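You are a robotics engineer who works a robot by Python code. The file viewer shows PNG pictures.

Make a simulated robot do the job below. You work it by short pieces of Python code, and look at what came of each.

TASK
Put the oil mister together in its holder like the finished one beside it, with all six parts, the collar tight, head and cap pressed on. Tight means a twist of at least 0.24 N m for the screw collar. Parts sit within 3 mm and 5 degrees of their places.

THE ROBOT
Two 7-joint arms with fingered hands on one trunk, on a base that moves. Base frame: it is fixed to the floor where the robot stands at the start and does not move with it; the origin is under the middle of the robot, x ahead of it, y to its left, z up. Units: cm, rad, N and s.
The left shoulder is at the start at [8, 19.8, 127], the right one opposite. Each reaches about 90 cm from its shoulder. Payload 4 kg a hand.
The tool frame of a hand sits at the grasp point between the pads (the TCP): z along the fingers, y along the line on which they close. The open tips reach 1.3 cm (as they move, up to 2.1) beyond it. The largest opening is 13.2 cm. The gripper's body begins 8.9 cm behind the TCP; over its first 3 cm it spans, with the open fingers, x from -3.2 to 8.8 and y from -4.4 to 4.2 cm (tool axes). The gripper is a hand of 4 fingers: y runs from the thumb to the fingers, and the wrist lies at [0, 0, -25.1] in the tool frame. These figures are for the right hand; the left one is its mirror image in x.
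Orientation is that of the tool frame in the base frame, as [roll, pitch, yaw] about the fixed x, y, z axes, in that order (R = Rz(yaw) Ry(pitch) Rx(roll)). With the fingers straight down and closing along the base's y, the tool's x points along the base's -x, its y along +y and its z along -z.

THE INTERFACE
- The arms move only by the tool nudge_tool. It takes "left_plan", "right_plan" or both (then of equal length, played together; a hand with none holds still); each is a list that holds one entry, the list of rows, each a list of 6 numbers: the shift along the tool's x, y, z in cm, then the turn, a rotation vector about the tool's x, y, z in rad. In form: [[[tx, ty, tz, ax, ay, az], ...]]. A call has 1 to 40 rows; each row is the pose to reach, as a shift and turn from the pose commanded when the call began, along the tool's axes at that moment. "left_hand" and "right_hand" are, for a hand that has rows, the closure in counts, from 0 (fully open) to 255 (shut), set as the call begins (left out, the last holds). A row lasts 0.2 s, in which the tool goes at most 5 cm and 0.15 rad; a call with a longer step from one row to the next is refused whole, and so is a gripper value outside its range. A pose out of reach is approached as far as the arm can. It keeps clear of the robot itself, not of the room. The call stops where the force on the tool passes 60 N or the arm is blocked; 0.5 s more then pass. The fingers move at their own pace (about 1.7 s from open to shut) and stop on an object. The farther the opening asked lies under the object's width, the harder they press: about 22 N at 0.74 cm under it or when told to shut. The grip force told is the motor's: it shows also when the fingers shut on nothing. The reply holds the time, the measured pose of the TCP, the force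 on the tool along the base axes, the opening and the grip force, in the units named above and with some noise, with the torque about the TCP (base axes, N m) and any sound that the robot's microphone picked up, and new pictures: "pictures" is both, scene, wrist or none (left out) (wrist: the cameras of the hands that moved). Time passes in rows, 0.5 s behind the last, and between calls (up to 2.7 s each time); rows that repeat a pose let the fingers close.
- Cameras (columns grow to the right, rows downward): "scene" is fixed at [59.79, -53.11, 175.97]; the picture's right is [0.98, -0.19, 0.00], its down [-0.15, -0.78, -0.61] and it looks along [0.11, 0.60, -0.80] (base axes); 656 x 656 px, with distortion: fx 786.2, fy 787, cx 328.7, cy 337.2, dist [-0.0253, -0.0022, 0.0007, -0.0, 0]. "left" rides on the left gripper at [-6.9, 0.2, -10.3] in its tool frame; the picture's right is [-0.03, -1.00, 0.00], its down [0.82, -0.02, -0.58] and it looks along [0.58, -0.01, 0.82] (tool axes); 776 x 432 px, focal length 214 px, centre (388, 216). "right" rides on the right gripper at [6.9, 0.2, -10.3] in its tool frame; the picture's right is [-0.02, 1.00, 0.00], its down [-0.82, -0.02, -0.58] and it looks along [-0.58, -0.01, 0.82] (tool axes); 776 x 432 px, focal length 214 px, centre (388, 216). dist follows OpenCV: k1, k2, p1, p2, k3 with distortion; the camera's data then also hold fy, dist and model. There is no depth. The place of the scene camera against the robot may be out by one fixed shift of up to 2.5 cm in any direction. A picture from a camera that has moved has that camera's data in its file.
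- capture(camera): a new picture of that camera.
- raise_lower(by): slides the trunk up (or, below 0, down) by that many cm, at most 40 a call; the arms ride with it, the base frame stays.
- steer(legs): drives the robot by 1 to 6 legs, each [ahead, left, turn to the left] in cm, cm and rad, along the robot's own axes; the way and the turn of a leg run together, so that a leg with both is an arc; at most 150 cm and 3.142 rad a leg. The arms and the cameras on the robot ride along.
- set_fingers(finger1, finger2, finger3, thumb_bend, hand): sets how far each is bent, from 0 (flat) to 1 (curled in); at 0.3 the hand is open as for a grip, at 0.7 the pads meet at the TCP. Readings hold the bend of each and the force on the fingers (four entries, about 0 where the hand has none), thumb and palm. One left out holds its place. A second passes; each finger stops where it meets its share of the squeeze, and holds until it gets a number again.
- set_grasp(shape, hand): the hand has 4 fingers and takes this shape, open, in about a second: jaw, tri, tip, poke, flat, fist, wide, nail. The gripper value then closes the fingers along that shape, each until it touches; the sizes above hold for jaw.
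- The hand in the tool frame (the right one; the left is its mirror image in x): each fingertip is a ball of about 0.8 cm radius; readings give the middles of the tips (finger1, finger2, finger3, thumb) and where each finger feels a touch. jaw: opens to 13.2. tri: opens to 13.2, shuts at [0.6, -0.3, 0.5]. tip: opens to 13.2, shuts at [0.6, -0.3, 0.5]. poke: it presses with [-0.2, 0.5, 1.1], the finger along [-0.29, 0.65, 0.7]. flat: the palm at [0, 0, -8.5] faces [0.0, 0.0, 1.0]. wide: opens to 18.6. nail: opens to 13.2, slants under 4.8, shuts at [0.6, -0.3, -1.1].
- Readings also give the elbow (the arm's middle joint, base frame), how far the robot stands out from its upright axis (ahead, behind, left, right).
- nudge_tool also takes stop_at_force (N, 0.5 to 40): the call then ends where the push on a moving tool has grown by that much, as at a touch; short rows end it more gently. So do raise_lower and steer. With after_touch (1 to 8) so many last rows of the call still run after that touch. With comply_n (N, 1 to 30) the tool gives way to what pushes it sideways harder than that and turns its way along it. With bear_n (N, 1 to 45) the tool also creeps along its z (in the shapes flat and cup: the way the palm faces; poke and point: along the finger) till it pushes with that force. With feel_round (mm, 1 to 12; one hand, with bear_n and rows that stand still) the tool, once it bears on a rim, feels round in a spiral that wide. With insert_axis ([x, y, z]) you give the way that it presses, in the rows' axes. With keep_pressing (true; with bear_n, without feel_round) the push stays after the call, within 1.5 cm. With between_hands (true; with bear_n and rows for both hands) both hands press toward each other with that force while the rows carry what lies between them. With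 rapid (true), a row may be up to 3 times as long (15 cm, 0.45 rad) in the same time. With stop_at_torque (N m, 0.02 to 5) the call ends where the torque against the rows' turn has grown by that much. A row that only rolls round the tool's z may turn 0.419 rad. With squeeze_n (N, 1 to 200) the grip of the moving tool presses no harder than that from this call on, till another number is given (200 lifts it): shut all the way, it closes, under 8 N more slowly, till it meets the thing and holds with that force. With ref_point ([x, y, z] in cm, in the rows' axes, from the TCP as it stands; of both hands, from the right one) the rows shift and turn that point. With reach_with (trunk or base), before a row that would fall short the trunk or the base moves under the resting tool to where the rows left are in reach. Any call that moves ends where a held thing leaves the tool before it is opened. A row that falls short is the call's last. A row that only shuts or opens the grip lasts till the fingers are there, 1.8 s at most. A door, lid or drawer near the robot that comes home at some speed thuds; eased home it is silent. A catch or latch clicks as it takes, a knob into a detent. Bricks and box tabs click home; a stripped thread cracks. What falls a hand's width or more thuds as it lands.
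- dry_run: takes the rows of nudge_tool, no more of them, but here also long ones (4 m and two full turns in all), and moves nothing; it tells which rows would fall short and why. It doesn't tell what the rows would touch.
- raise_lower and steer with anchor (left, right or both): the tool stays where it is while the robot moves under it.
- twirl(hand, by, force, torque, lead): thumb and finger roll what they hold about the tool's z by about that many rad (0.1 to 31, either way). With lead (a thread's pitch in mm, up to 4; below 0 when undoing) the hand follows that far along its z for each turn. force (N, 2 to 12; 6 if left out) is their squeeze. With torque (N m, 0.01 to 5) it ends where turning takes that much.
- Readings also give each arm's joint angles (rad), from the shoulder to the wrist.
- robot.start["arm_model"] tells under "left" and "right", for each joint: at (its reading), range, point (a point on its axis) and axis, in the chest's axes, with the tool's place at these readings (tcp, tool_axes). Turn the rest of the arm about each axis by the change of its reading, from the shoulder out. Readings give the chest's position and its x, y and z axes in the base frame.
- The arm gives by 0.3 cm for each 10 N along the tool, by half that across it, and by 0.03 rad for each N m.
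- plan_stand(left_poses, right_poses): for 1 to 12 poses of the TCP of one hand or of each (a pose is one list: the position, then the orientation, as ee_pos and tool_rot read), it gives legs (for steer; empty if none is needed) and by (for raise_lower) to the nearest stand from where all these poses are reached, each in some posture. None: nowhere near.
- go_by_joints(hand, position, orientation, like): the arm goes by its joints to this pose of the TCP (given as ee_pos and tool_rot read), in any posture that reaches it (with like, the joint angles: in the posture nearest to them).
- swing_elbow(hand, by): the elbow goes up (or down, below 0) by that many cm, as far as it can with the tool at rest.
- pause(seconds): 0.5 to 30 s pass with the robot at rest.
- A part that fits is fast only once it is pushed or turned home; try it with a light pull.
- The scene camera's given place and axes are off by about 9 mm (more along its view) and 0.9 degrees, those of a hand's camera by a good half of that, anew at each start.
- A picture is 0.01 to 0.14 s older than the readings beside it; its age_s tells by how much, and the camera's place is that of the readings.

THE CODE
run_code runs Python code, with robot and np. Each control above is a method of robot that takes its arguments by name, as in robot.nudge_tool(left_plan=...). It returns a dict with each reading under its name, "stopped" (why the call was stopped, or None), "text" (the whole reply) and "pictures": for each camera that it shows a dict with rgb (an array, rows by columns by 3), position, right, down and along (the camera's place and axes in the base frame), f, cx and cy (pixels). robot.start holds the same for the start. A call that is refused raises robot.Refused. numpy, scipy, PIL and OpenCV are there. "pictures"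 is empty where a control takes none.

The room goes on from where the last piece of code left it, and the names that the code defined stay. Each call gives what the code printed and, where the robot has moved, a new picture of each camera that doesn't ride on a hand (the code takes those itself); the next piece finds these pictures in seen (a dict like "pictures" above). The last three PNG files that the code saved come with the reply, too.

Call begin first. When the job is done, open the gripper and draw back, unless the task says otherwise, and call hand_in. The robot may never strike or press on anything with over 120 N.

Request:
begin()

```text
The code runs in /workdir/runs/start0.
time: 0.0
left_ee_pos: [51.81, 19.07, 98.7]
left_tool_rot: [-3.14, 0.0, 3.141]
left_force: [-0.8, -0.3, -0.5]
left_wrist_torque: [0.01, 0.01, -0.01]
left_width: 13.19
left_grip_force: 0.0
left_shape: jaw
left_bend: [0.3, 0.3, 0.3, 0.3]
left_finger forces: [0.0, 0.0, 0.0, 0.0, 0.0, 0.1]
left_fingertips: [[-1.8, 7.43, 0.37], [1.88, 7.33, 0.53], [1.8, -7.43, 0.46], [-1.82, -7.39, 0.47]]
left_joint angles: [-0.016, -0.127, 1.632, 0.555, 1.855, 2.85, -2.841]
left_elbow: [22.91, 19.55, 112.59]
right_ee_pos: [58.54, -24.98, 98.65]
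right_tool_rot: [-3.141, 0.002, -3.141]
right_force: [0.3, 0.5, 0.4]
right_wrist_torque: [0.01, 0.02, -0.04]
right_width: 13.19
right_grip_force: 0.1
right_shape: jaw
right_bend: [0.3, 0.3, 0.3, 0.3]
right_finger forces: [0.0, 0.0, 0.0, 0.0, 0.0, 0.0]
right_fingertips: [[1.82, 7.39, 0.5], [-1.73, 7.36, 0.46], [-1.81, -7.42, 0.55], [1.82, -7.42, 0.51]]
right_joint angles: [0.103, 0.279, 1.211, 0.559, 1.248, -2.81, -0.426]
right_elbow: [29.82, -22.32, 112.84]
trunk travel left (down, up): [-67.9, 16.1]
robot x, y, heading: [0.18, 0.03, -0.005]
stands out: [64.3, 27.5, 27.5, 33.2]
chest position: [0.26, 0.01, 127.0]
chest axes: [[1.0, 0.0, -0.0027], [0.0, 1.0, 0.0002], [0.0027, -0.0002, 1.0]]
at 0 s; pictures: scene
```

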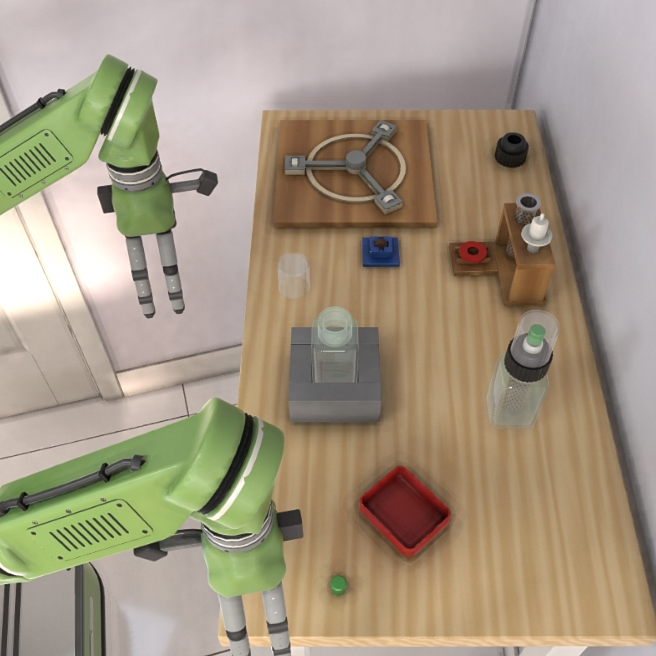

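```python
from PIL import Image
import cv2
print(robot.start.keys())
print(robot.start['arm_model'])
s=robot.start['pictures']['scene']
print({k:v for k,v in s.items() if k!='rgb'})
def save(a,name,scale=1,box=None):
    im=Image.fromarray(a)
    if box: im=im.crop(box)
    if scale!=1: im=im.resize((int(im.width*scale),int(im.height*scale)),Image.LANCZOS)
    im.save(name)
save(s['rgb'],'a.png',3,(260,100,600,450))
l=robot.capture(camera='left'); r=robot.capture(camera='right')
print(l.keys())
print(l['text'])
save(l['pictures']['left']['rgb'],'l.png',1.5);save(r['pictures']['right']['rgb'],'r.png',1.5)
```

```text
dict_keys(['stopped', 'text', 'time', 'left_ee_pos', 'left_tool_rot', 'left_force', 'left_wrist_torque', 'left_width', 'left_grip_force', 'left_shape', 'left_bend', 'left_finger forces', 'left_fingertips', 'left_joint angles', 'left_elbow', 'right_ee_pos', 'right_tool_rot', 'right_force', 'right_wrist_torque', 'right_width', 'right_grip_force', 'right_shape', 'right_bend', 'right_finger forces', 'right_fingertips', 'right_joint angles', 'right_elbow', 'trunk travel left (down, up)', 'robot x, y, heading', 'stands out', 'chest position', 'chest axes', 'pictures', 'arm_model'])
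{'left': {'at': [-0.01571, -0.12776, 1.63171, 0.55571, 1.85598, 2.8503, -2.84052], 'range': [[-1.8675, 1.8675], [-1.15192, 2.16421], [-0.45379, 1.65806], [0.03491, 2.56563], [-2.86234, 2.86234], [-2.86234, 2.86234], [-3.00197, 3.00197]], 'point': [[7.63, 19.78, 10.04], [7.66, 19.78, 0.03], [5.56, 19.81, -16.63], [22.55, 19.54, -14.11], [32.86, 19.38, -12.68], [51.14, 19.09, -2.88], [51.18, 19.09, -9.88]], 'axis': [[-0.0027, 0.0002, 1.0], [-0.0157, -0.9999, 0.0001], [-0.0157, -0.9999, 0.0001], [-0.0157, -0.9999, 0.0001], [-0.8814, 0.0138, -0.4721], [-0.8293, 0.2568, 0.4964], [-0.0046, 0.0001, 1.0]], 'slides': [False, False, False, False, False, False, False], 'tcp': [51.26, 19.09, -28.02], 'tool_axes': [[-1.0, 0.0, -0.0046], [0.0, 1.0, -0.0001], [0.0046, -0.0001, -1.0]]}, 'right': {'at': [0.10263, 0.27978, 1.21126, 0.55903, 1.24774, -2.81033, -0.42603], 'range': [[-1.8675, 1.8675], [-1.15192, 2.16421], [-0.45379, 1.65806], [0.03491, 2.56563], [-2.86234, 2.86234], [-2.86234, 2.86234], [-3.00197, 3.00197]], 'point': [[7.63, -19.73, 10.04], [7.66, -19.73, 0.04], [12.31, -20.21, -16.09], [29.24, -21.95, -13.79], [39.51, -23.01, -12.46], [57.8, -24.9, -2.84], [57.83, -24.9, -9.84]], 'axis': [[0.0027, -0.0002, -1.0], [-0.1025, -0.9947, -0.0001], [-0.1025, -0.9947, -0.0001], [-0.1025, -0.9947, -0.0001], [0.8814, -0.0909, 0.4635], [0.7913, -0.3579, -0.4958], [0.0052, -0.0008, -1.0]], 'slides': [False, False, False, False, False, False, False], 'tcp': [57.93, -24.92, -27.98], 'tool_axes': [[-1.0, -0.0006, -0.0052], [-0.0006, 1.0, -0.0008], [0.0052, -0.0008, -1.0]]}}
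{'position': array([ 59.79, -53.11, 175.97]), 'right': array([ 0.982 , -0.1888,  0.    ]), 'down': array([-0.1501, -0.7808, -0.6065]), 'along': array([ 0.1145,  0.5956, -0.7951]), 'f': 786.2, 'cx': 328.7, 'cy': 337.2, 'fy': 787.0, 'dist': array([-0.0253, -0.0022,  0.0007, -0.    ,  0.    ]), 'model': 'radial', 'age_s': 0.034}
dict_keys(['stopped', 'text', 'taken', 'pictures'])
taken
at 0 s; pictures: a.png, l.png, r.png
```

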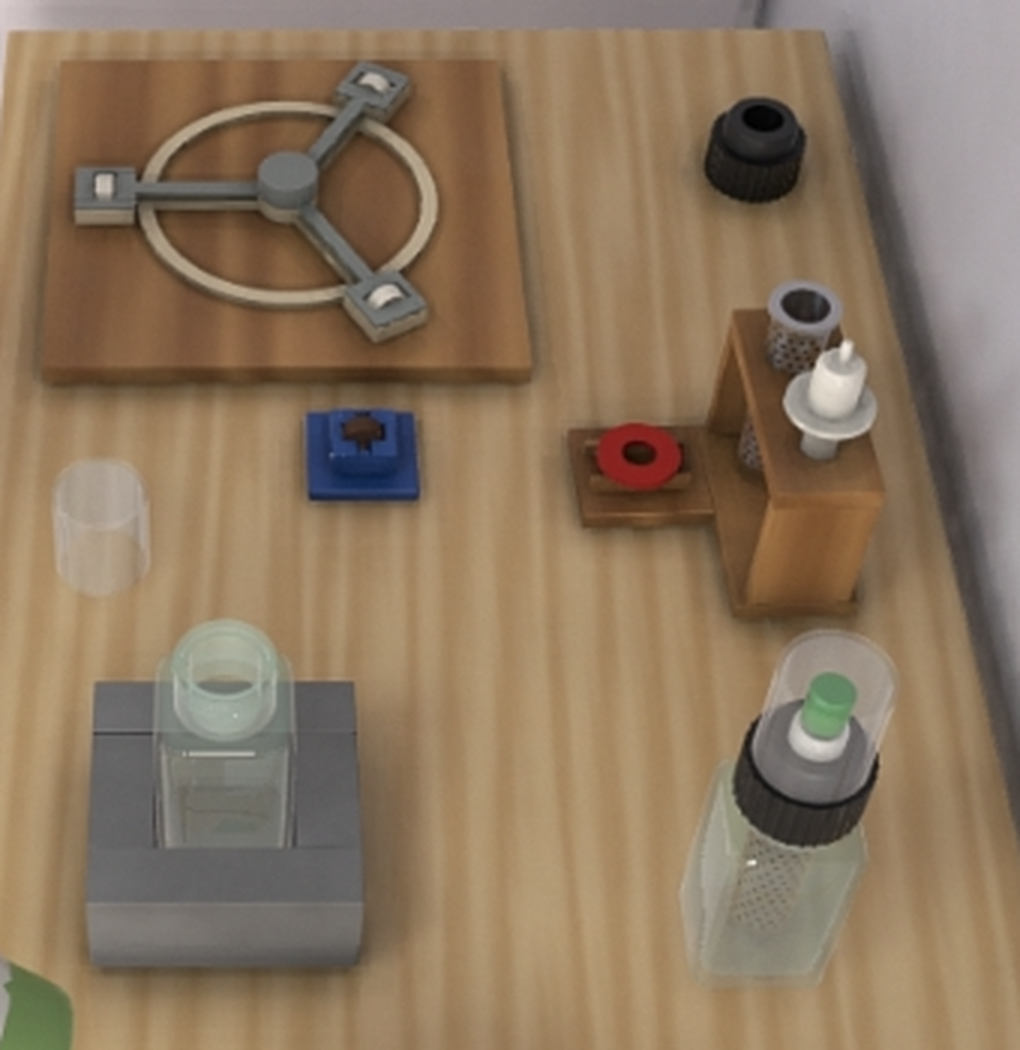

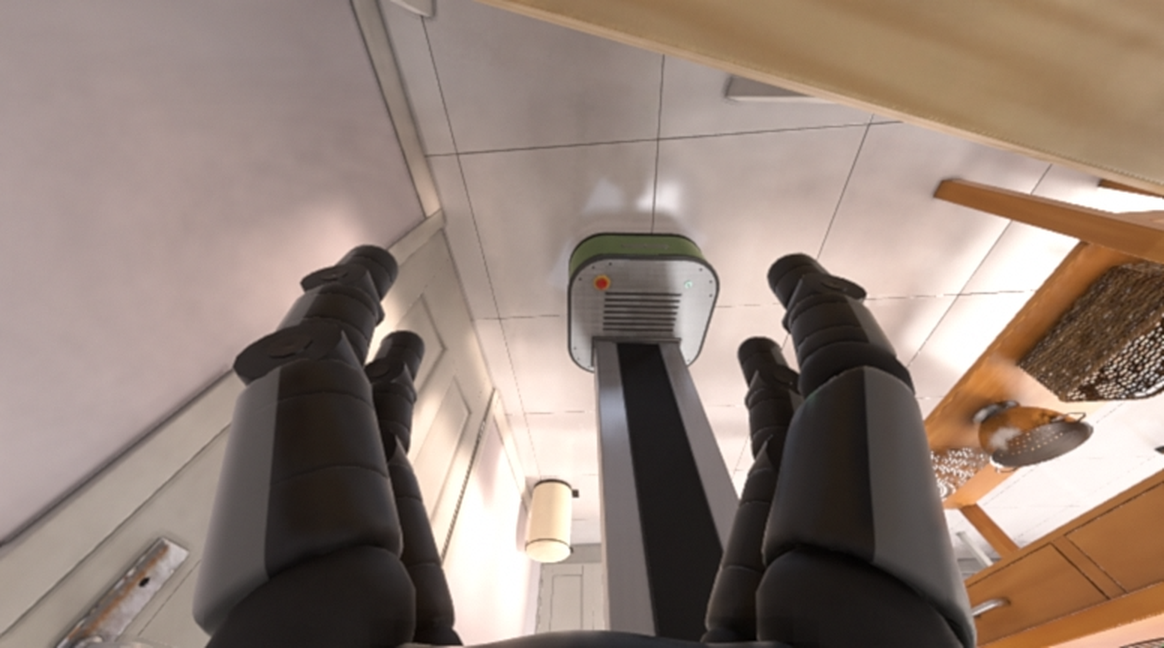

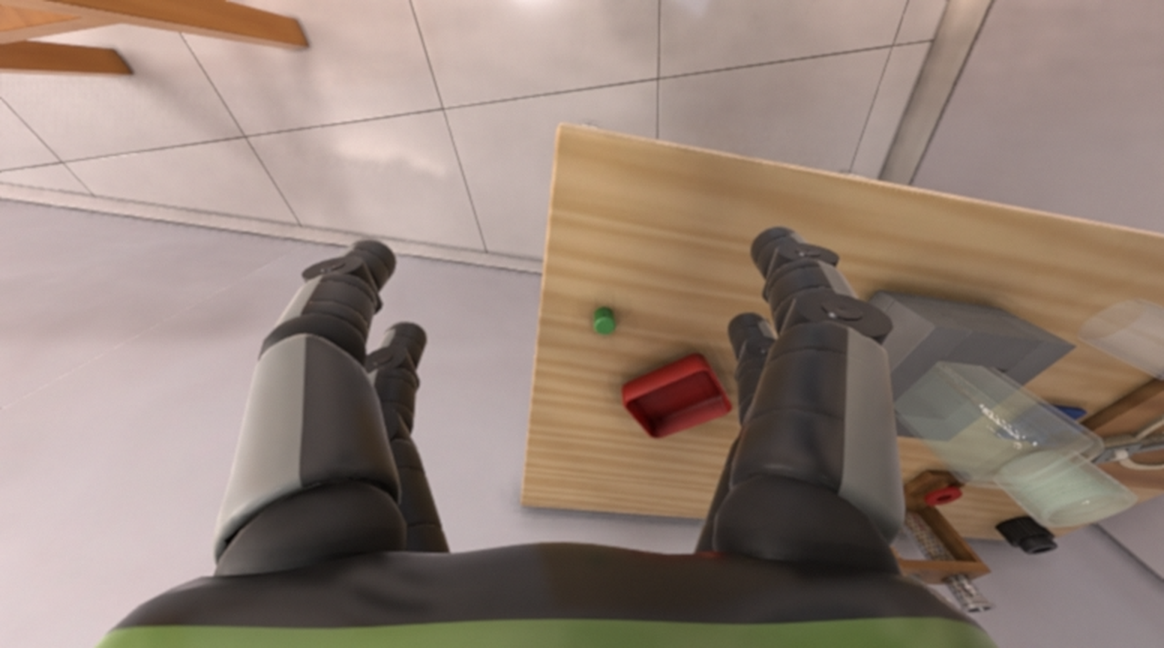

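```python
from scipy.spatial.transform import Rotation as Rot
def ray(p,u,v):
    fy=p.get('fy',p['f'])
    x=(u-p['cx'])/p['f']; y=(v-p['cy'])/fy
    if 'dist' in p and p['dist'] is not None:
        K=np.array([[p['f'],0,p['cx']],[0,fy,p['cy']],[0,0,1.]])
        x,y=cv2.undistortPoints(np.array([[[u,v]]],float),K,np.array(p['dist'],float))[0,0]
    d=np.array(p['along'])+x*np.array(p['right'])+y*np.array(p['down'])
    return np.array(p['position'],float),d/np.linalg.norm(d)
def onz(p,u,v,z):
    o,d=ray(p,u,v); return o+d*(z-o[2])/d[2]
def proj(p,X):
    X=np.atleast_2d(np.array(X,float))-np.array(p['position'])
    c=np.stack([X@p['right'],X@p['down'],X@p['along']],1)
    fy=p.get('fy',p['f'])
    K=np.array([[p['f'],0,p['cx']],[0,fy,p['cy']],[0,0,1.]])
    D=np.array(p['dist'],float) if p.get('dist') is not None else np.zeros(5)
    return cv2.projectPoints(c,np.zeros(3),np.zeros(3),K,D)[0][:,0]
def tri(obs):
    A=np.zeros((3,3));b=np.zeros(3);rs=[]
    for p,u,v in obs:
        o,d=ray(p,u,v);M=np.eye(3)-np.outer(d,d);A+=M;b+=M@o;rs.append((o,M))
    X=np.linalg.solve(A,b)
    return X,[round(float(np.linalg.norm(M@(X-o))),2) for o,M in rs]
np.set_printoptions(precision=2,suppress=True,linewidth=160)
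S0=s; R0=r['pictures']['right']; 
print({k:v for k,v in R0.items() if k!='rgb'})
print('head',tri([(S0,338,582),(R0,604/1.5,324/1.5)]))
print('corner',tri([(S0,219,637),(R0,560/1.5,125/1.5)]))
print('gasket',tri([(S0,473,252),(R0,944/1.5,495/1.5)]))
print('mouth',tri([(S0,335,320),(R0,1095/1.5,505/1.5)]))
save(S0['rgb'],'a.png',5,(440,110,590,320))
save(S0['rgb'],'b.png',5,(460,290,590,440))
save(S0['rgb'],'c.png',5,(260,230,410,440))
```

```text
{'position': array([ 51.53, -24.79, 108.98]), 'right': array([0.03, 1.  , 0.  ]), 'down': array([ 0.82, -0.02,  0.58]), 'along': array([ 0.58, -0.01, -0.82]), 'f': 213.5, 'cx': 388.0, 'cy': 216.0, 'age_s': 0.042}
head (array([ 66.52, -22.75,  88.55]), [0.75, 0.75])
corner (array([ 52.85, -25.89,  89.38]), [0.17, 0.17])
gasket (array([98.28, 25.58, 86.35]), [0.6, 0.6])
mouth (array([72.33,  6.24, 99.6 ]), [0.4, 0.4])
at 0 s; pictures: a.png, b.png, c.png
```

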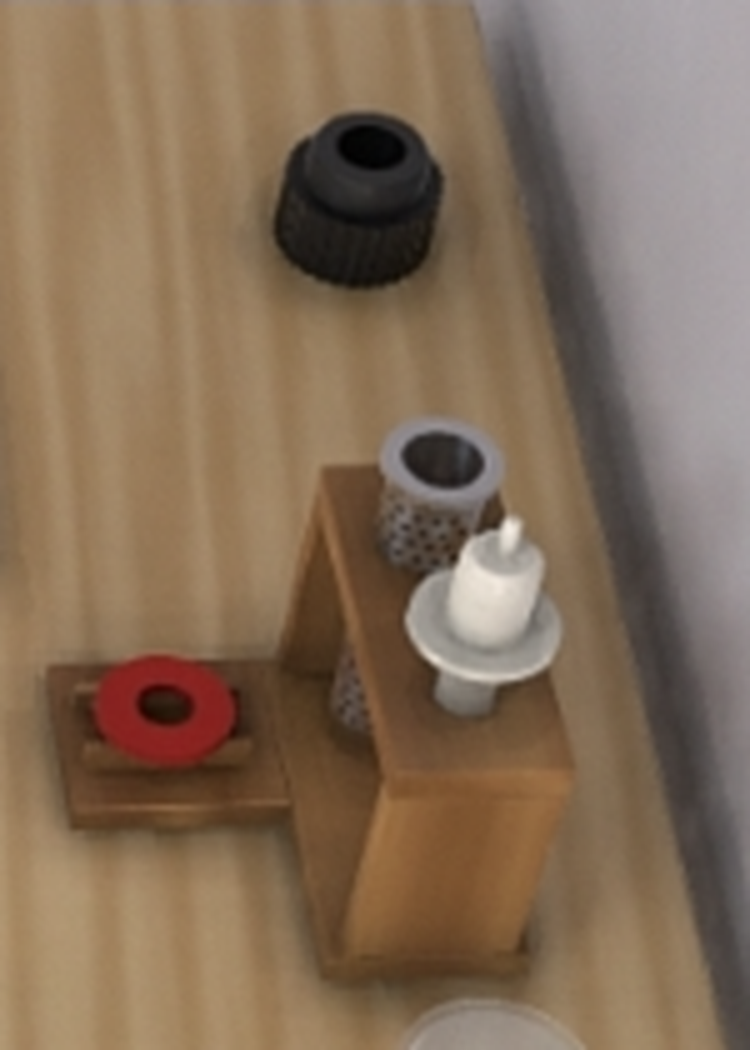

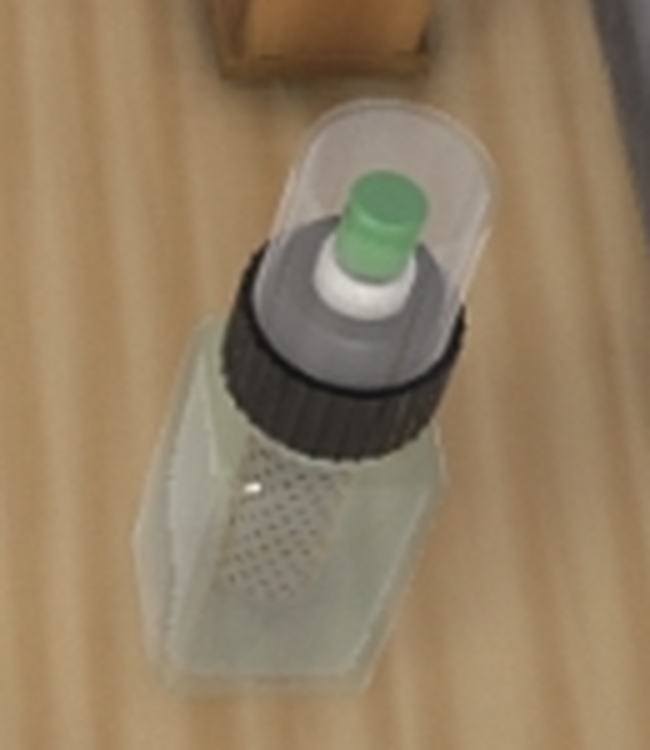

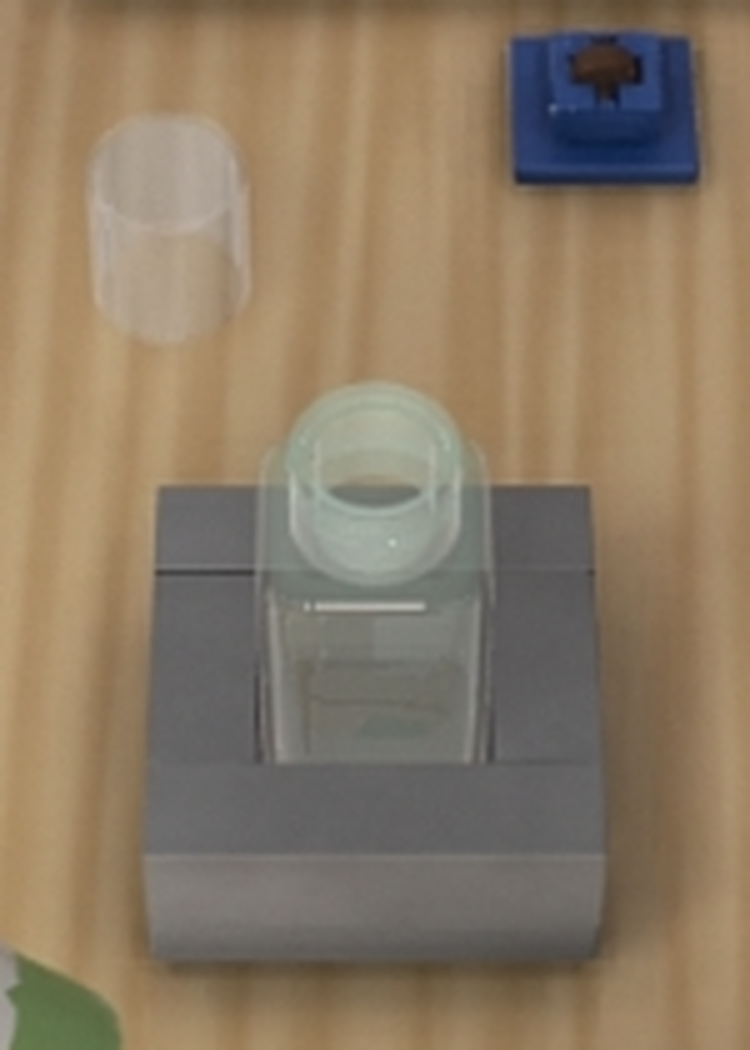

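```python
for n,(u,v,z) in dict(c1=(219,637,87),c2=(262,110,87),c3=(535,110,87),c4=(655,636,87),head=(338,586,87.5),cap=(294,287,87),holder=(335,421,87),collar=(511,157,87),gasket=(473,252,88.5),fin=(512,415,87),rackf=(525,305,87),filt=(528,202,100),pump=(537,234,100),blue=(381,255,87)).items():
    print(n,onz(S0,u,v,z))
r=robot.raise_lower(by=15)
print(r['text'])
```

```text
c1 [ 52.82 -25.08  87.  ]
c2 [70.48 67.2  87.  ]
c3 [119.69  57.86  87.  ]
c4 [100.32 -34.22  87.  ]
head [ 66.83 -22.1   87.5 ]
cap [69.29 23.79 87.  ]
holder [70.8  -0.23 87.  ]
collar [110.99  46.08  87.  ]
gasket [97.12 24.31 88.5 ]
fin [94.01 -3.77 87.  ]
rackf [102.1   13.94  87.  ]
filt [102.69  21.93 100.  ]
pump [101.74  15.72 100.  ]
blue [83.57 27.7  87.  ]
time: 2.4
left_ee_pos: [51.85, 19.14, 113.71]
left_tool_rot: [-3.14, -0.002, 3.141]
left_force: [-0.4, -0.5, 0.1]
left_wrist_torque: [0.01, 0.01, -0.02]
left_width: 13.19
left_grip_force: 0.0
left_shape: jaw
left_bend: [0.3, 0.3, 0.3, 0.3]
left_finger forces: [0.0, 0.0, 0.1, 0.1, 0.1, 0.0]
left_fingertips: [[-1.8, 7.43, 0.37], [1.88, 7.33, 0.53], [1.8, -7.43, 0.46], [-1.82, -7.39, 0.47]]
left_joint angles: [-0.014, -0.124, 1.663, 0.517, 1.866, 2.841, -2.833]
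left_elbow: [23.04, 19.21, 127.88]
right_ee_pos: [58.52, -24.94, 113.69]
right_tool_rot: [-3.141, 0.0, -3.141]
right_force: [0.8, 0.3, 1.8]
right_wrist_torque: [0.03, 0.04, -0.02]
right_width: 13.19
right_grip_force: 0.1
right_shape: jaw
right_bend: [0.3, 0.3, 0.3, 0.3]
right_finger forces: [0.0, 0.0, 0.1, 0.1, 0.0, 0.0]
right_fingertips: [[1.82, 7.39, 0.5], [-1.73, 7.36, 0.46], [-1.81, -7.42, 0.55], [1.82, -7.42, 0.51]]
right_joint angles: [0.103, 0.283, 1.239, 0.527, 1.248, -2.81, -0.426]
right_elbow: [29.81, -21.97, 128.25]
trunk travel left (down, up): [-82.9, 1.1]
robot x, y, heading: [0.18, 0.03, -0.005]
stands out: [64.3, 27.5, 27.5, 33.2]
chest position: [0.35, -0.08, 141.38]
chest axes: [[1.0, 0.0, -0.0027], [0.0, 1.0, 0.0002], [0.0027, -0.0002, 1.0]]
at 2 s; pictures: scene
```

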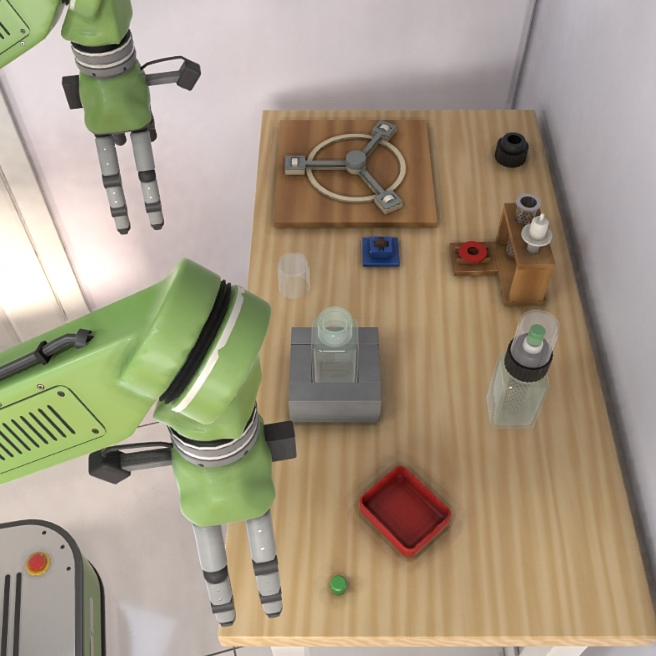

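```python
TH=-0.189
U=np.array([np.cos(TH),np.sin(TH),0]);V=np.array([-np.sin(TH),np.cos(TH),0]);Z=np.array([0,0,1.])
def T(X): X=np.array(X,float); return np.array([X@U,X@V,X[2]])
def B(u,v,z): return u*U+v*V+z*Z
print('wall',T(onz(S0,200,378,0)),T(onz(S0,130,392,0)))
r=robot.steer(legs=[[0,0,TH+0.005],[0,33,0],[22,0,0]])
print(r['text'])
l=robot.capture(camera='left'); rr=robot.capture(camera='right')
save(l['pictures']['left']['rgb'],'l.png',1.5);save(rr['pictures']['right']['rgb'],'r.png',1.5)
```

```text
wall [33.94 79.45  0.  ] [15.61 74.93  0.  ]
time: 7.6
left_ee_pos: [82.6, 37.42, 113.64]
left_tool_rot: [-3.142, -0.003, 2.959]
left_force: [-0.3, 0.1, 0.2]
left_wrist_torque: [0.01, 0.02, -0.02]
left_width: 13.19
left_grip_force: 0.1
left_shape: jaw
left_bend: [0.3, 0.3, 0.3, 0.3]
left_finger forces: [0.0, 0.1, 0.0, 0.0, 0.0, 0.0]
left_fingertips: [[-1.8, 7.43, 0.37], [1.88, 7.33, 0.53], [1.8, -7.43, 0.46], [-1.82, -7.39, 0.47]]
left_joint angles: [-0.016, -0.122, 1.663, 0.517, 1.866, 2.84, -2.831]
left_elbow: [53.53, 43.36, 127.87]
right_ee_pos: [81.08, -6.94, 113.59]
right_tool_rot: [-3.14, -0.004, 2.96]
right_force: [0.1, -0.2, -0.5]
right_wrist_torque: [0.02, 0.02, 0.02]
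right_width: 13.19
right_grip_force: 0.0
right_shape: jaw
right_bend: [0.3, 0.3, 0.3, 0.3]
right_finger forces: [0.0, 0.1, 0.0, 0.0, 0.1, 0.0]
right_fingertips: [[1.82, 7.39, 0.5], [-1.73, 7.36, 0.46], [-1.81, -7.42, 0.55], [1.82, -7.42, 0.51]]
right_joint angles: [0.103, 0.283, 1.243, 0.52, 1.239, -2.801, -0.435]
right_elbow: [53.27, 1.27, 128.12]
trunk travel left (down, up): [-82.4, 1.6]
robot x, y, heading: [27.78, 28.3, -0.183]
stands out: [64.6, 27.5, 27.5, 33.2]
chest position: [28.52, 28.07, 141.41]
chest axes: [[0.9834, -0.1812, -0.0043], [0.1812, 0.9834, 0.0002], [0.0042, -0.0009, 1.0]]
at 8 s; pictures: scene, l.png, r.png
```

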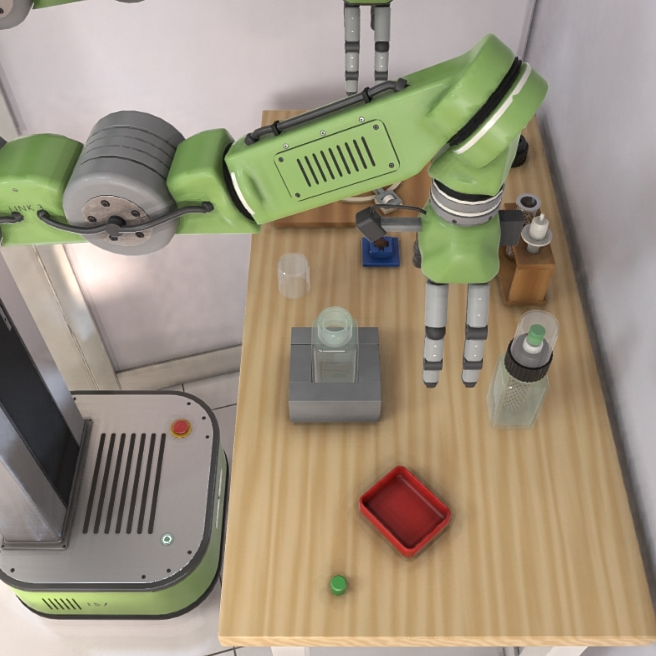

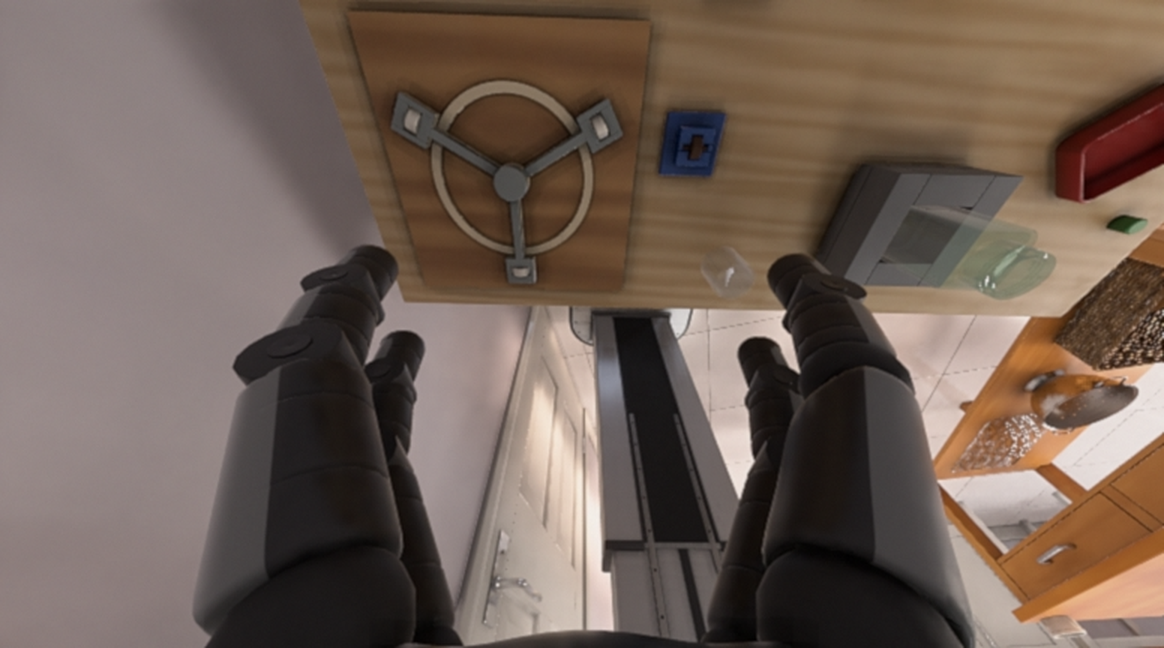

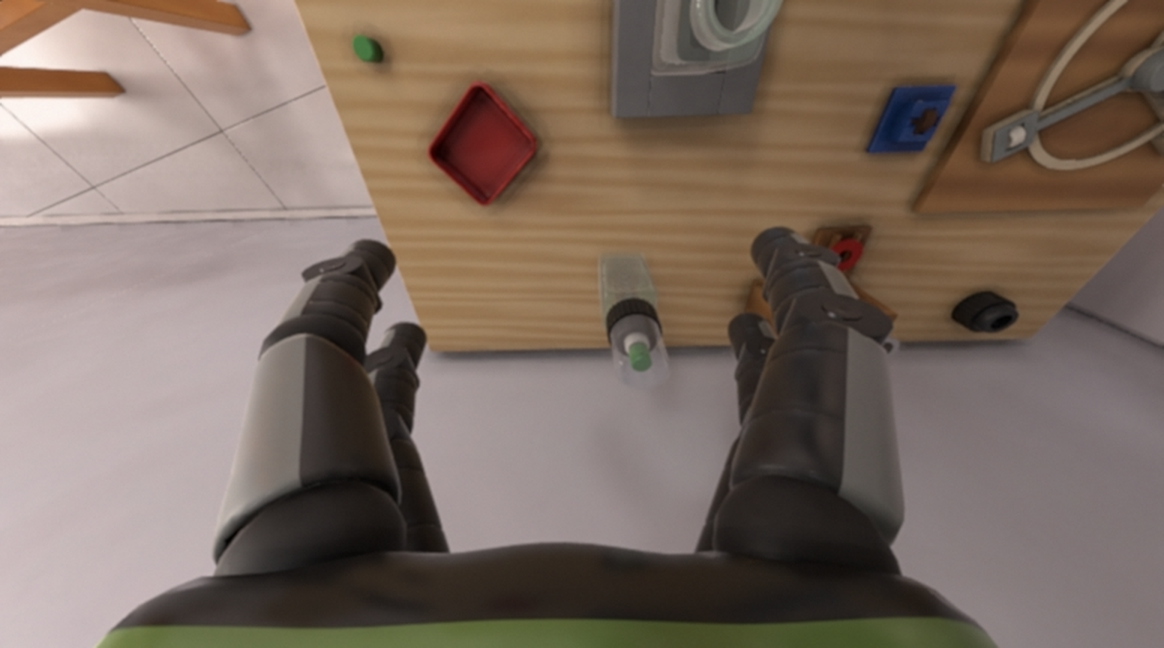

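```python
import pickle
M_TB=np.stack([U,V,Z],1)  # table->base
ST={'r':r}
def upd(r):
    if 'left_ee_pos' in r: ST['r']=r
    return r
def pose(h,r=None):
    r=r or ST['r']
    return T(r[h+'_ee_pos']), M_TB.T@Rot.from_euler('xyz',r[h+'_tool_rot']).as_matrix()
def Rd(psi=0,tilt=0,tilty=0):
    # tool down, yaw psi; tilt about tool y, tilty about tool x
    return Rot.from_euler('z',psi).as_matrix()@np.diag([-1.,1,-1])@Rot.from_euler('y',tilt).as_matrix()@Rot.from_euler('x',tilty).as_matrix()
def ori(R):
    # psi and lean of the tool z (u,v comps)
    return np.array([np.arctan2(-R[0,1],R[1,1]),R[0,2],R[1,2]])
def rows_to(h,p,R=None,step=3.0,rstep=0.12,n=None,p0R0=None):
    p0,R0=p0R0 or pose(h)
    if R is None: R=R0
    d=R0.T@(np.array(p,float)-p0); rv=Rot.from_matrix(R0.T@R).as_rotvec()
    n=n or max(1,int(np.ceil(np.linalg.norm(d)/step)),int(np.ceil(np.linalg.norm(rv)/rstep)))
    return [list(map(float,np.r_[d,rv]*(i+1)/n)) for i in range(n)]
def show(h,r=None):
    r=r or ST['r']; p,R=pose(h,r)
    print(h,'p',p,'ori',np.array2string(ori(R),precision=3),'F',T(r[h+'_force']),'Tq',T(r[h+'_wrist_torque']),'w',r[h+'_width'],'g',r[h+'_grip_force'],'ff',r[h+'_finger forces'],'stop',r.get('stopped'), {k:v for k,v in r.items() if 'sound' in k or 'heard' in k})
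def move(h,p,R=None,step=3.0,rstep=0.12,hold=1,grip=None,quiet=False,**kw):
    rows=rows_to(h,p,R,step,rstep)
    assert len(rows)<=40,len(rows)
    rows=rows+[rows[-1]]*min(hold,40-len(rows))
    a={h+'_plan':[rows]}
    if grip is not None: a[h+'_hand']=int(grip)
    r=upd(robot.nudge_tool(**a,**kw))
    if not quiet or r['stopped']: show(h)
    return r
def dry(h,p,R=None):
    rows=rows_to(h,p,R,6,0.3)
    return robot.dry_run(**{h+'_plan':[rows]})['text']
def tcam(p):
    q=dict(p)
    for k in('position','right','down','along'): q[k]=M_TB.T@np.array(p[k],float)
    return q
VIEWS=[]
def cap(c,keep=True):
    q=tcam(robot.capture(camera=c)['pictures'][c]); q['cam']=c
    if c!='scene': q['tool']=pose(c)
    if keep: q['id']=len(VIEWS); VIEWS.append(q)
    return q
np.set_printoptions(precision=4)
for i in range(3):
    q=cap('left',False); print(q['position'],q['right'],q['along'],q['f'])
for i in range(3):
    upd(robot.pause(seconds=0.5)); print(pose('left')[0],ori(pose('left')[1]))
    q=cap('left',False); print(q['position'],q['right'],q['along'],q['f'])
np.set_printoptions(precision=2)
show('left');show('right')
print(dry('left',[90,40,115],Rd(3.1)))
print(dry('left',[100,66,92],Rd(3.1)))
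print(dry('left',[70,20,115],Rd(3.1)))
print(dry('right',[70,20,115],Rd(0)))
print(dry('right',[96,38,115],Rd(0)))
```

```text
[ 80.9894  52.6027 124.03  ] [ 0.0309 -0.9995 -0.0002] [-0.58   -0.0178 -0.8144] 213.5
[ 80.9894  52.6027 124.03  ] [ 0.0309 -0.9995 -0.0002] [-0.58   -0.0178 -0.8144] 213.5
[ 80.9894  52.6027 124.03  ] [ 0.0309 -0.9995 -0.0002] [-0.58   -0.0178 -0.8144] 213.5
[ 73.8321  52.2824 113.59  ] [ 0.0064 -0.001   0.0004]
[ 80.6395  52.5155 124.19  ] [ 0.0322 -0.9994 -0.0001] [-0.5781 -0.0186 -0.8158] 213.5
[ 73.791   52.2847 113.6   ] [ 0.0064 -0.001   0.0004]
[ 80.5886  52.5159 124.21  ] [ 0.0322 -0.9994 -0.0001] [-0.5779 -0.0186 -0.8159] 213.5
[ 73.8536  52.2763 113.57  ] [ 0.0064 -0.001   0.0004]
[ 80.6611  52.5094 124.17  ] [ 0.0322 -0.9994 -0.0001] [-0.5784 -0.0186 -0.8155] 213.5
left p [ 73.85  52.28 113.57] ori [ 0.006 -0.001  0.   ] F [ 0.64 -0.69  0.1 ] Tq [ 0.    0.   -0.02] w 13.19 g 0.1 ff [0.1, 0.0, 0.0, 0.1, 0.0, 0.0] stop None {}
right p [ 80.78   8.47 113.69] ori [ 0.006 -0.003  0.001] F [-0.87 -0.27  0.7 ] Tq [0.03 0.01 0.01] w 13.19 g 0.2 ff [0.1, 0.0, 0.0, 0.1, 0.0, 0.0] stop None {}
every row is in reach
left fingertips at the last pose, as now bent (base frame): [[92.4, 15.7, 114.7], [95.9, 14.9, 114.7], [99.2, 29.3, 114.7], [95.7, 30.1, 114.7]]
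left hand would fall short: row 8, 9, 10, 11 (row 8: the arm is stretched; short by 1.3 cm and 0.087 rad; no clear posture reaches the last pose from here; it does with the base 20.0 cm ahead and 0.0 to the left; with reach_with the robot looks for a place from which the rows are in reach)
left fingertips at the last pose, as now bent (base frame): [[107.1, 39.4, 91.7], [110.6, 38.5, 91.7], [113.9, 52.9, 91.7], [110.4, 53.8, 91.7]]
every row is in reach
left fingertips at the last pose, as now bent (base frame): [[69.0, -0.2, 114.7], [72.5, -1.0, 114.7], [75.8, 13.4, 114.7], [72.3, 14.2, 114.7]]
right hand would fall short: row 2, 3 (row 2: joint 3, 6 at its end (1 is at the shoulder); short by 1.0 cm and 0.0 rad; no clear posture reaches the last pose from here; it does with the base -7.1 cm ahead and 7.1 to the left; it does with the tool turned by [0.14, -0.209, 0.0] rad about the base axes; with reach_with the robot looks for a place from which the rows are in reach)
right fingertips at the last pose, as now bent (base frame): [[72.0, 14.1, 114.5], [75.5, 13.4, 114.5], [72.8, -1.1, 114.6], [69.2, -0.5, 114.5]]
right hand would fall short: row 5, 6 (row 5: the arm is stretched; short by 1.9 cm and 0.0 rad; no clear posture reaches the last pose from here; it does with the base 20.0 cm ahead and 0.0 to the left; it does with the tool turned by [0.297, -0.436, 0.0] rad about the base axes; with reach_with the robot looks for a place from which the rows are in reach)
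right fingertips at the last pose, as now bent (base frame): [[100.9, 26.9, 114.6], [104.4, 26.2, 114.6], [101.7, 11.7, 114.6], [98.1, 12.4, 114.6]]
at 9 s; pictures: scene
```

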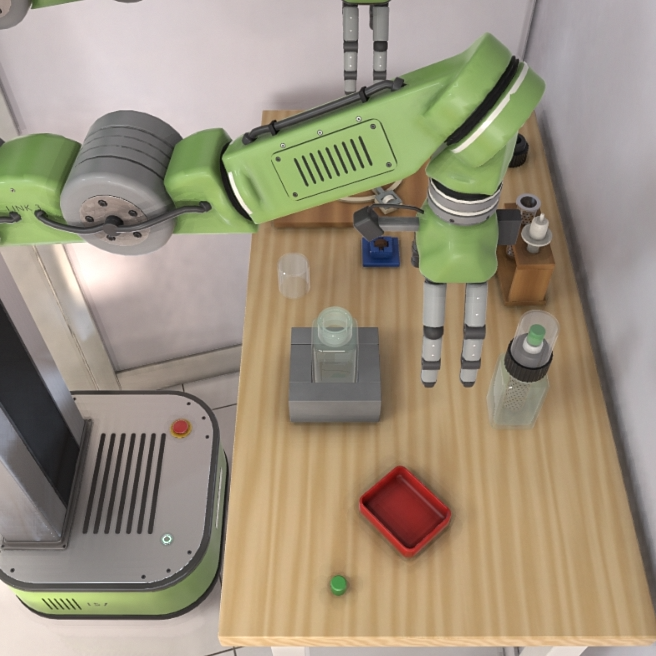

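```python
from scipy.optimize import least_squares
AM=robot.start['arm_model']
def fk(h,q,links=False):
    m=AM[h]; R=np.eye(3); t=np.zeros(3); pts=[]
    for i in range(7):
        a=np.array(m['axis'][i]);a=a/np.linalg.norm(a);p=np.array(m['point'][i])
        pts.append(R@p+t)
        Ri=Rot.from_rotvec(a*(q[i]-m['at'][i])).as_matrix(); ti=p-Ri@p
        t=R@ti+t; R=R@Ri
    P=R@np.array(m['tcp'])+t; Rt=R@np.array(m['tool_axes']).T
    return (P,Rt,pts) if links else (P,Rt)
def chest(r=None):
    r=r or ST['r']; return T(r['chest position']), M_TB.T@np.array(r['chest axes']).T
for h in('left','right'):
    P,Rt=fk(h,ST['r'][h+'_joint angles']); c,C=chest(); print(c+C@P,ori(C@Rt),pose(h)[0])
def ik(h,P,Rt,q0=None,tries=1,rng=np.random.default_rng(0)):
    lo,hi=np.array(AM[h]['range']).T; best=None
    for k in range(tries):
        q=np.clip(np.array(q0 if (q0 is not None and k==0) else rng.uniform(lo,hi)),lo+1e-3,hi-1e-3)
        def f(q):
            p,R=fk(h,q); return np.r_[p-P,30*Rot.from_matrix(R@Rt.T).as_rotvec()]
        s=least_squares(f,q,bounds=(lo,hi),max_nfev=60)
        if best is None or s.cost<best.cost: best=s
        if best.cost<1e-3: break
    return best.x,np.sqrt(2*best.cost)
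q0=np.array([0,0.3,1.0,0.7,1.6,2.85,0.3])
for dz in (-20,-25,-30,-35,-40,-45,-50,-55):
    line=[]
    for rr_ in range(20,75,5):
        q,e=ik('left',np.array([7.6+rr_,19.8,dz]),Rd(3.1),q0)
        line.append('%4.1f'%e)
    print(dz,' '.join(line))
print('r  ',' '.join('%4d'%x for x in range(20,75,5)))
```

```text
[ 73.52  52.36 113.91] [ 0.01  0.   -0.  ] [ 73.85  52.28 113.57]
[ 80.48   8.47 113.87] [0.01 0.   0.  ] [ 80.78   8.47 113.69]
-20 12.0  9.9  9.9  9.6  7.3  2.7  0.2  0.3  0.3  1.2  4.2
-25  8.5  6.4  6.5  6.0  4.0  0.5  0.1  0.5  0.0  0.2  4.0
-30  4.9  2.9  2.9  2.3  0.5  0.6  0.2  0.3  0.2  0.3  4.2
-35  1.2  0.0  0.1  0.4  0.8  0.2  0.0  0.0  1.1  0.8  4.6
-40  0.3  0.3  0.8  0.2  0.1  0.1  0.9  2.1  0.0  1.5  5.3
-45  0.1  0.0  0.1  0.3  0.0  0.0  1.9  0.3  0.0  2.5  6.3
-50  2.1  1.3  0.0  0.0  2.1  1.5  0.0  0.0  0.2  3.8  7.6
-55  0.0  0.6  0.0  0.0  0.1  0.0  0.0  0.0  1.8  5.5  9.2
r     20   25   30   35   40   45   50   55   60   65   70
at 9 s; pictures: none, as the robot has not moved
```

```python
q=cap('right'); 
print('back wall',onz(q,50/1.5,213/1.5,0),onz(q,350/1.5,207/1.5,0))
print('R0 wall',onz(tcam(R0),100/1.5,196/1.5,0),onz(tcam(R0),500/1.5,255/1.5,0), 'side', onz(tcam(R0),915/1.5,20/1.5,0),onz(tcam(R0),880/1.5,170/1.5,0))
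ql=cap('left')
print(dry('right',[72,-14,114],Rd(0)))
move('right',[74,-14,114],Rd(0))
q=cap('right')
move('left',[76,48,114],Rd(1.5),rstep=0.14)
ql=cap('left')
move('left',[78,42,114],Rd(np.pi),rstep=0.14)
ql2=cap('left')
save(q['rgb'],'r.png',1.5);save(ql['rgb'],'l.png',1.5);save(ql2['rgb'],'l2.png',1.5)
```

```text
back wall [ 106.11 -195.11    0.  ] [105.99 -79.77   0.  ]
R0 wall [ 106.63 -164.62    0.  ] [106.09 -36.22   0.  ] side [26.23 64.86  0.  ] [58.4 80.   0. ]
every row is in reach
right fingertips at the last pose, as now bent (base frame): [[67.6, -19.7, 113.6], [71.2, -20.4, 113.6], [68.4, -34.9, 113.6], [64.8, -34.2, 113.6]]
right p [ 73.91 -13.99 114.11] ori [-0.003 -0.002  0.001] F [-0.49  0.42 -0.1 ] Tq [-0.01 -0.02 -0.03] w 13.19 g 0.0 ff [0.1, 0.1, 0.1, 0.0, 0.0, 0.1] stop None {}
left p [ 75.97  47.98 113.98] ori [ 1.502 -0.003 -0.006] F [-0.51 -0.51 -0.5 ] Tq [-0.01 -0.    0.02] w 13.19 g 0.0 ff [0.1, 0.0, 0.1, 0.1, 0.1, 0.0] stop None {}
left p [ 77.92  42.11 114.09] ori [-3.137 -0.001  0.004] F [ 0.57 -0.3   0.5 ] Tq [ 0.   -0.02  0.01] w 13.19 g 0.1 ff [0.0, 0.0, 0.0, 0.0, 0.0, 0.0] stop None {}
at 18 s; pictures: scene, r.png, l.png, l2.png
```

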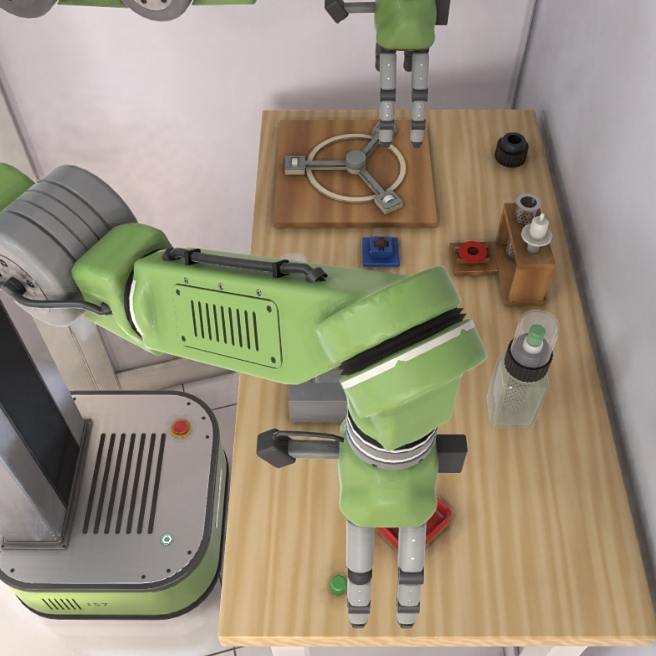

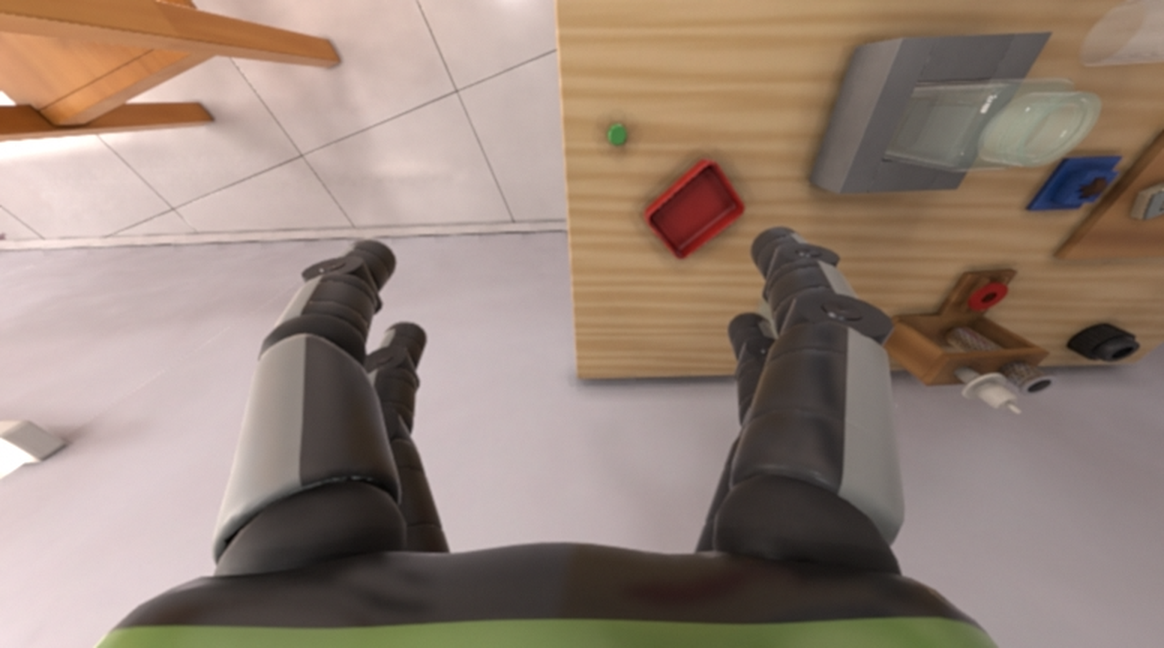

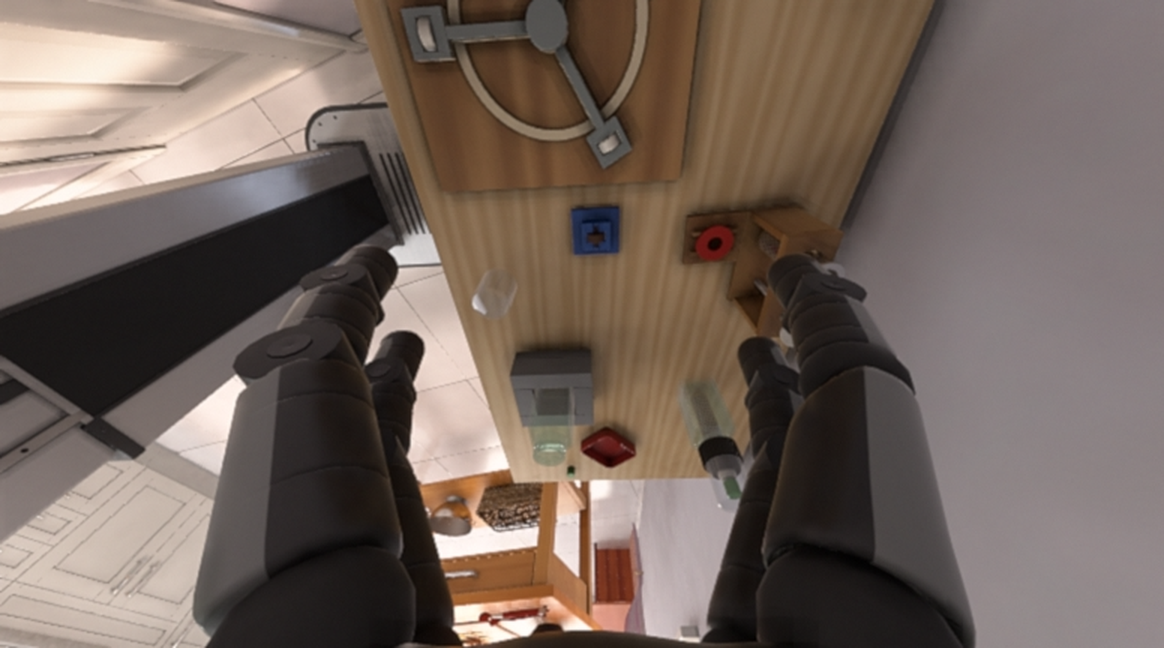

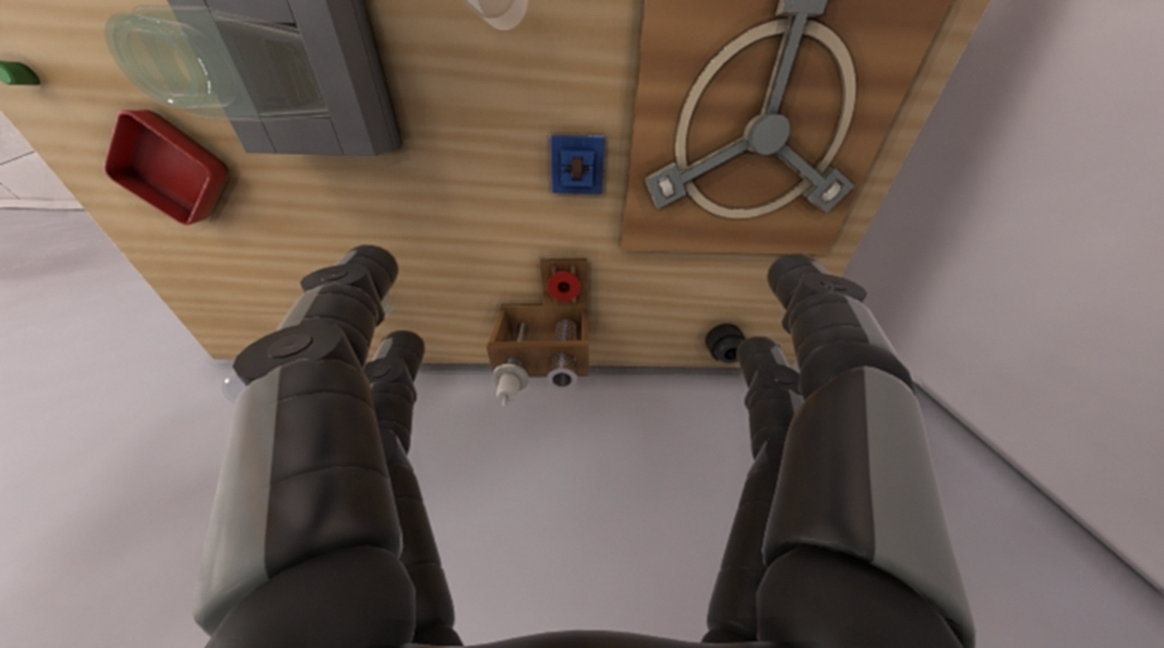

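```python
print(dry('right',[42,-30,110],Rd(-0.9)))
move('right',[58,-26,112],Rd(-0.5))
move('right',[40,-32,110],Rd(-0.9))
r=upd(robot.steer(legs=[[9,0,0]],stop_at_force=15)); print(r['robot x, y, heading'],r['stopped'])
upd(robot.pause(seconds=1.5))
show('left'); print(chest()[0],ST['r']['left_joint angles'])
q=cap('left'); save(q['rgb'],'l.png',1.5)
```

```text
every row is in reach
right fingertips at the last pose, as now bent (base frame): [[41.5, -32.5, 109.1], [43.2, -35.7, 109.1], [30.1, -42.6, 109.0], [28.4, -39.4, 109.0]]
right p [ 58.12 -25.99 111.62] ori [-0.496  0.004 -0.003] F [-0.05 -0.82  0.7 ] Tq [-0.01  0.01  0.05] w 13.19 g 0.0 ff [0.1, 0.0, 0.0, 0.0, 0.0, 0.0] stop None {}
right p [ 40.29 -32.06 109.82] ori [-0.903  0.001 -0.   ] F [-0.31  0.55 -0.2 ] Tq [0.06 0.02 0.04] w 13.19 g 0.0 ff [0.0, 0.1, 0.0, 0.0, 0.0, 0.0] stop None {}
[36.98, 26.39, -0.178] None
left p [ 86.88  42.17 114.21] ori [ 3.142 -0.002  0.001] F [0.18 0.14 0.6 ] Tq [-0.01 -0.    0.01] w 13.19 g 0.1 ff [0.0, 0.0, 0.0, 0.1, 0.1, 0.1] stop None {}
[ 31.36  32.88 143.09] [-0.225, 0.192, 1.262, 0.613, 1.826, 2.882, 0.475]
at 27 s; pictures: scene, l.png
```

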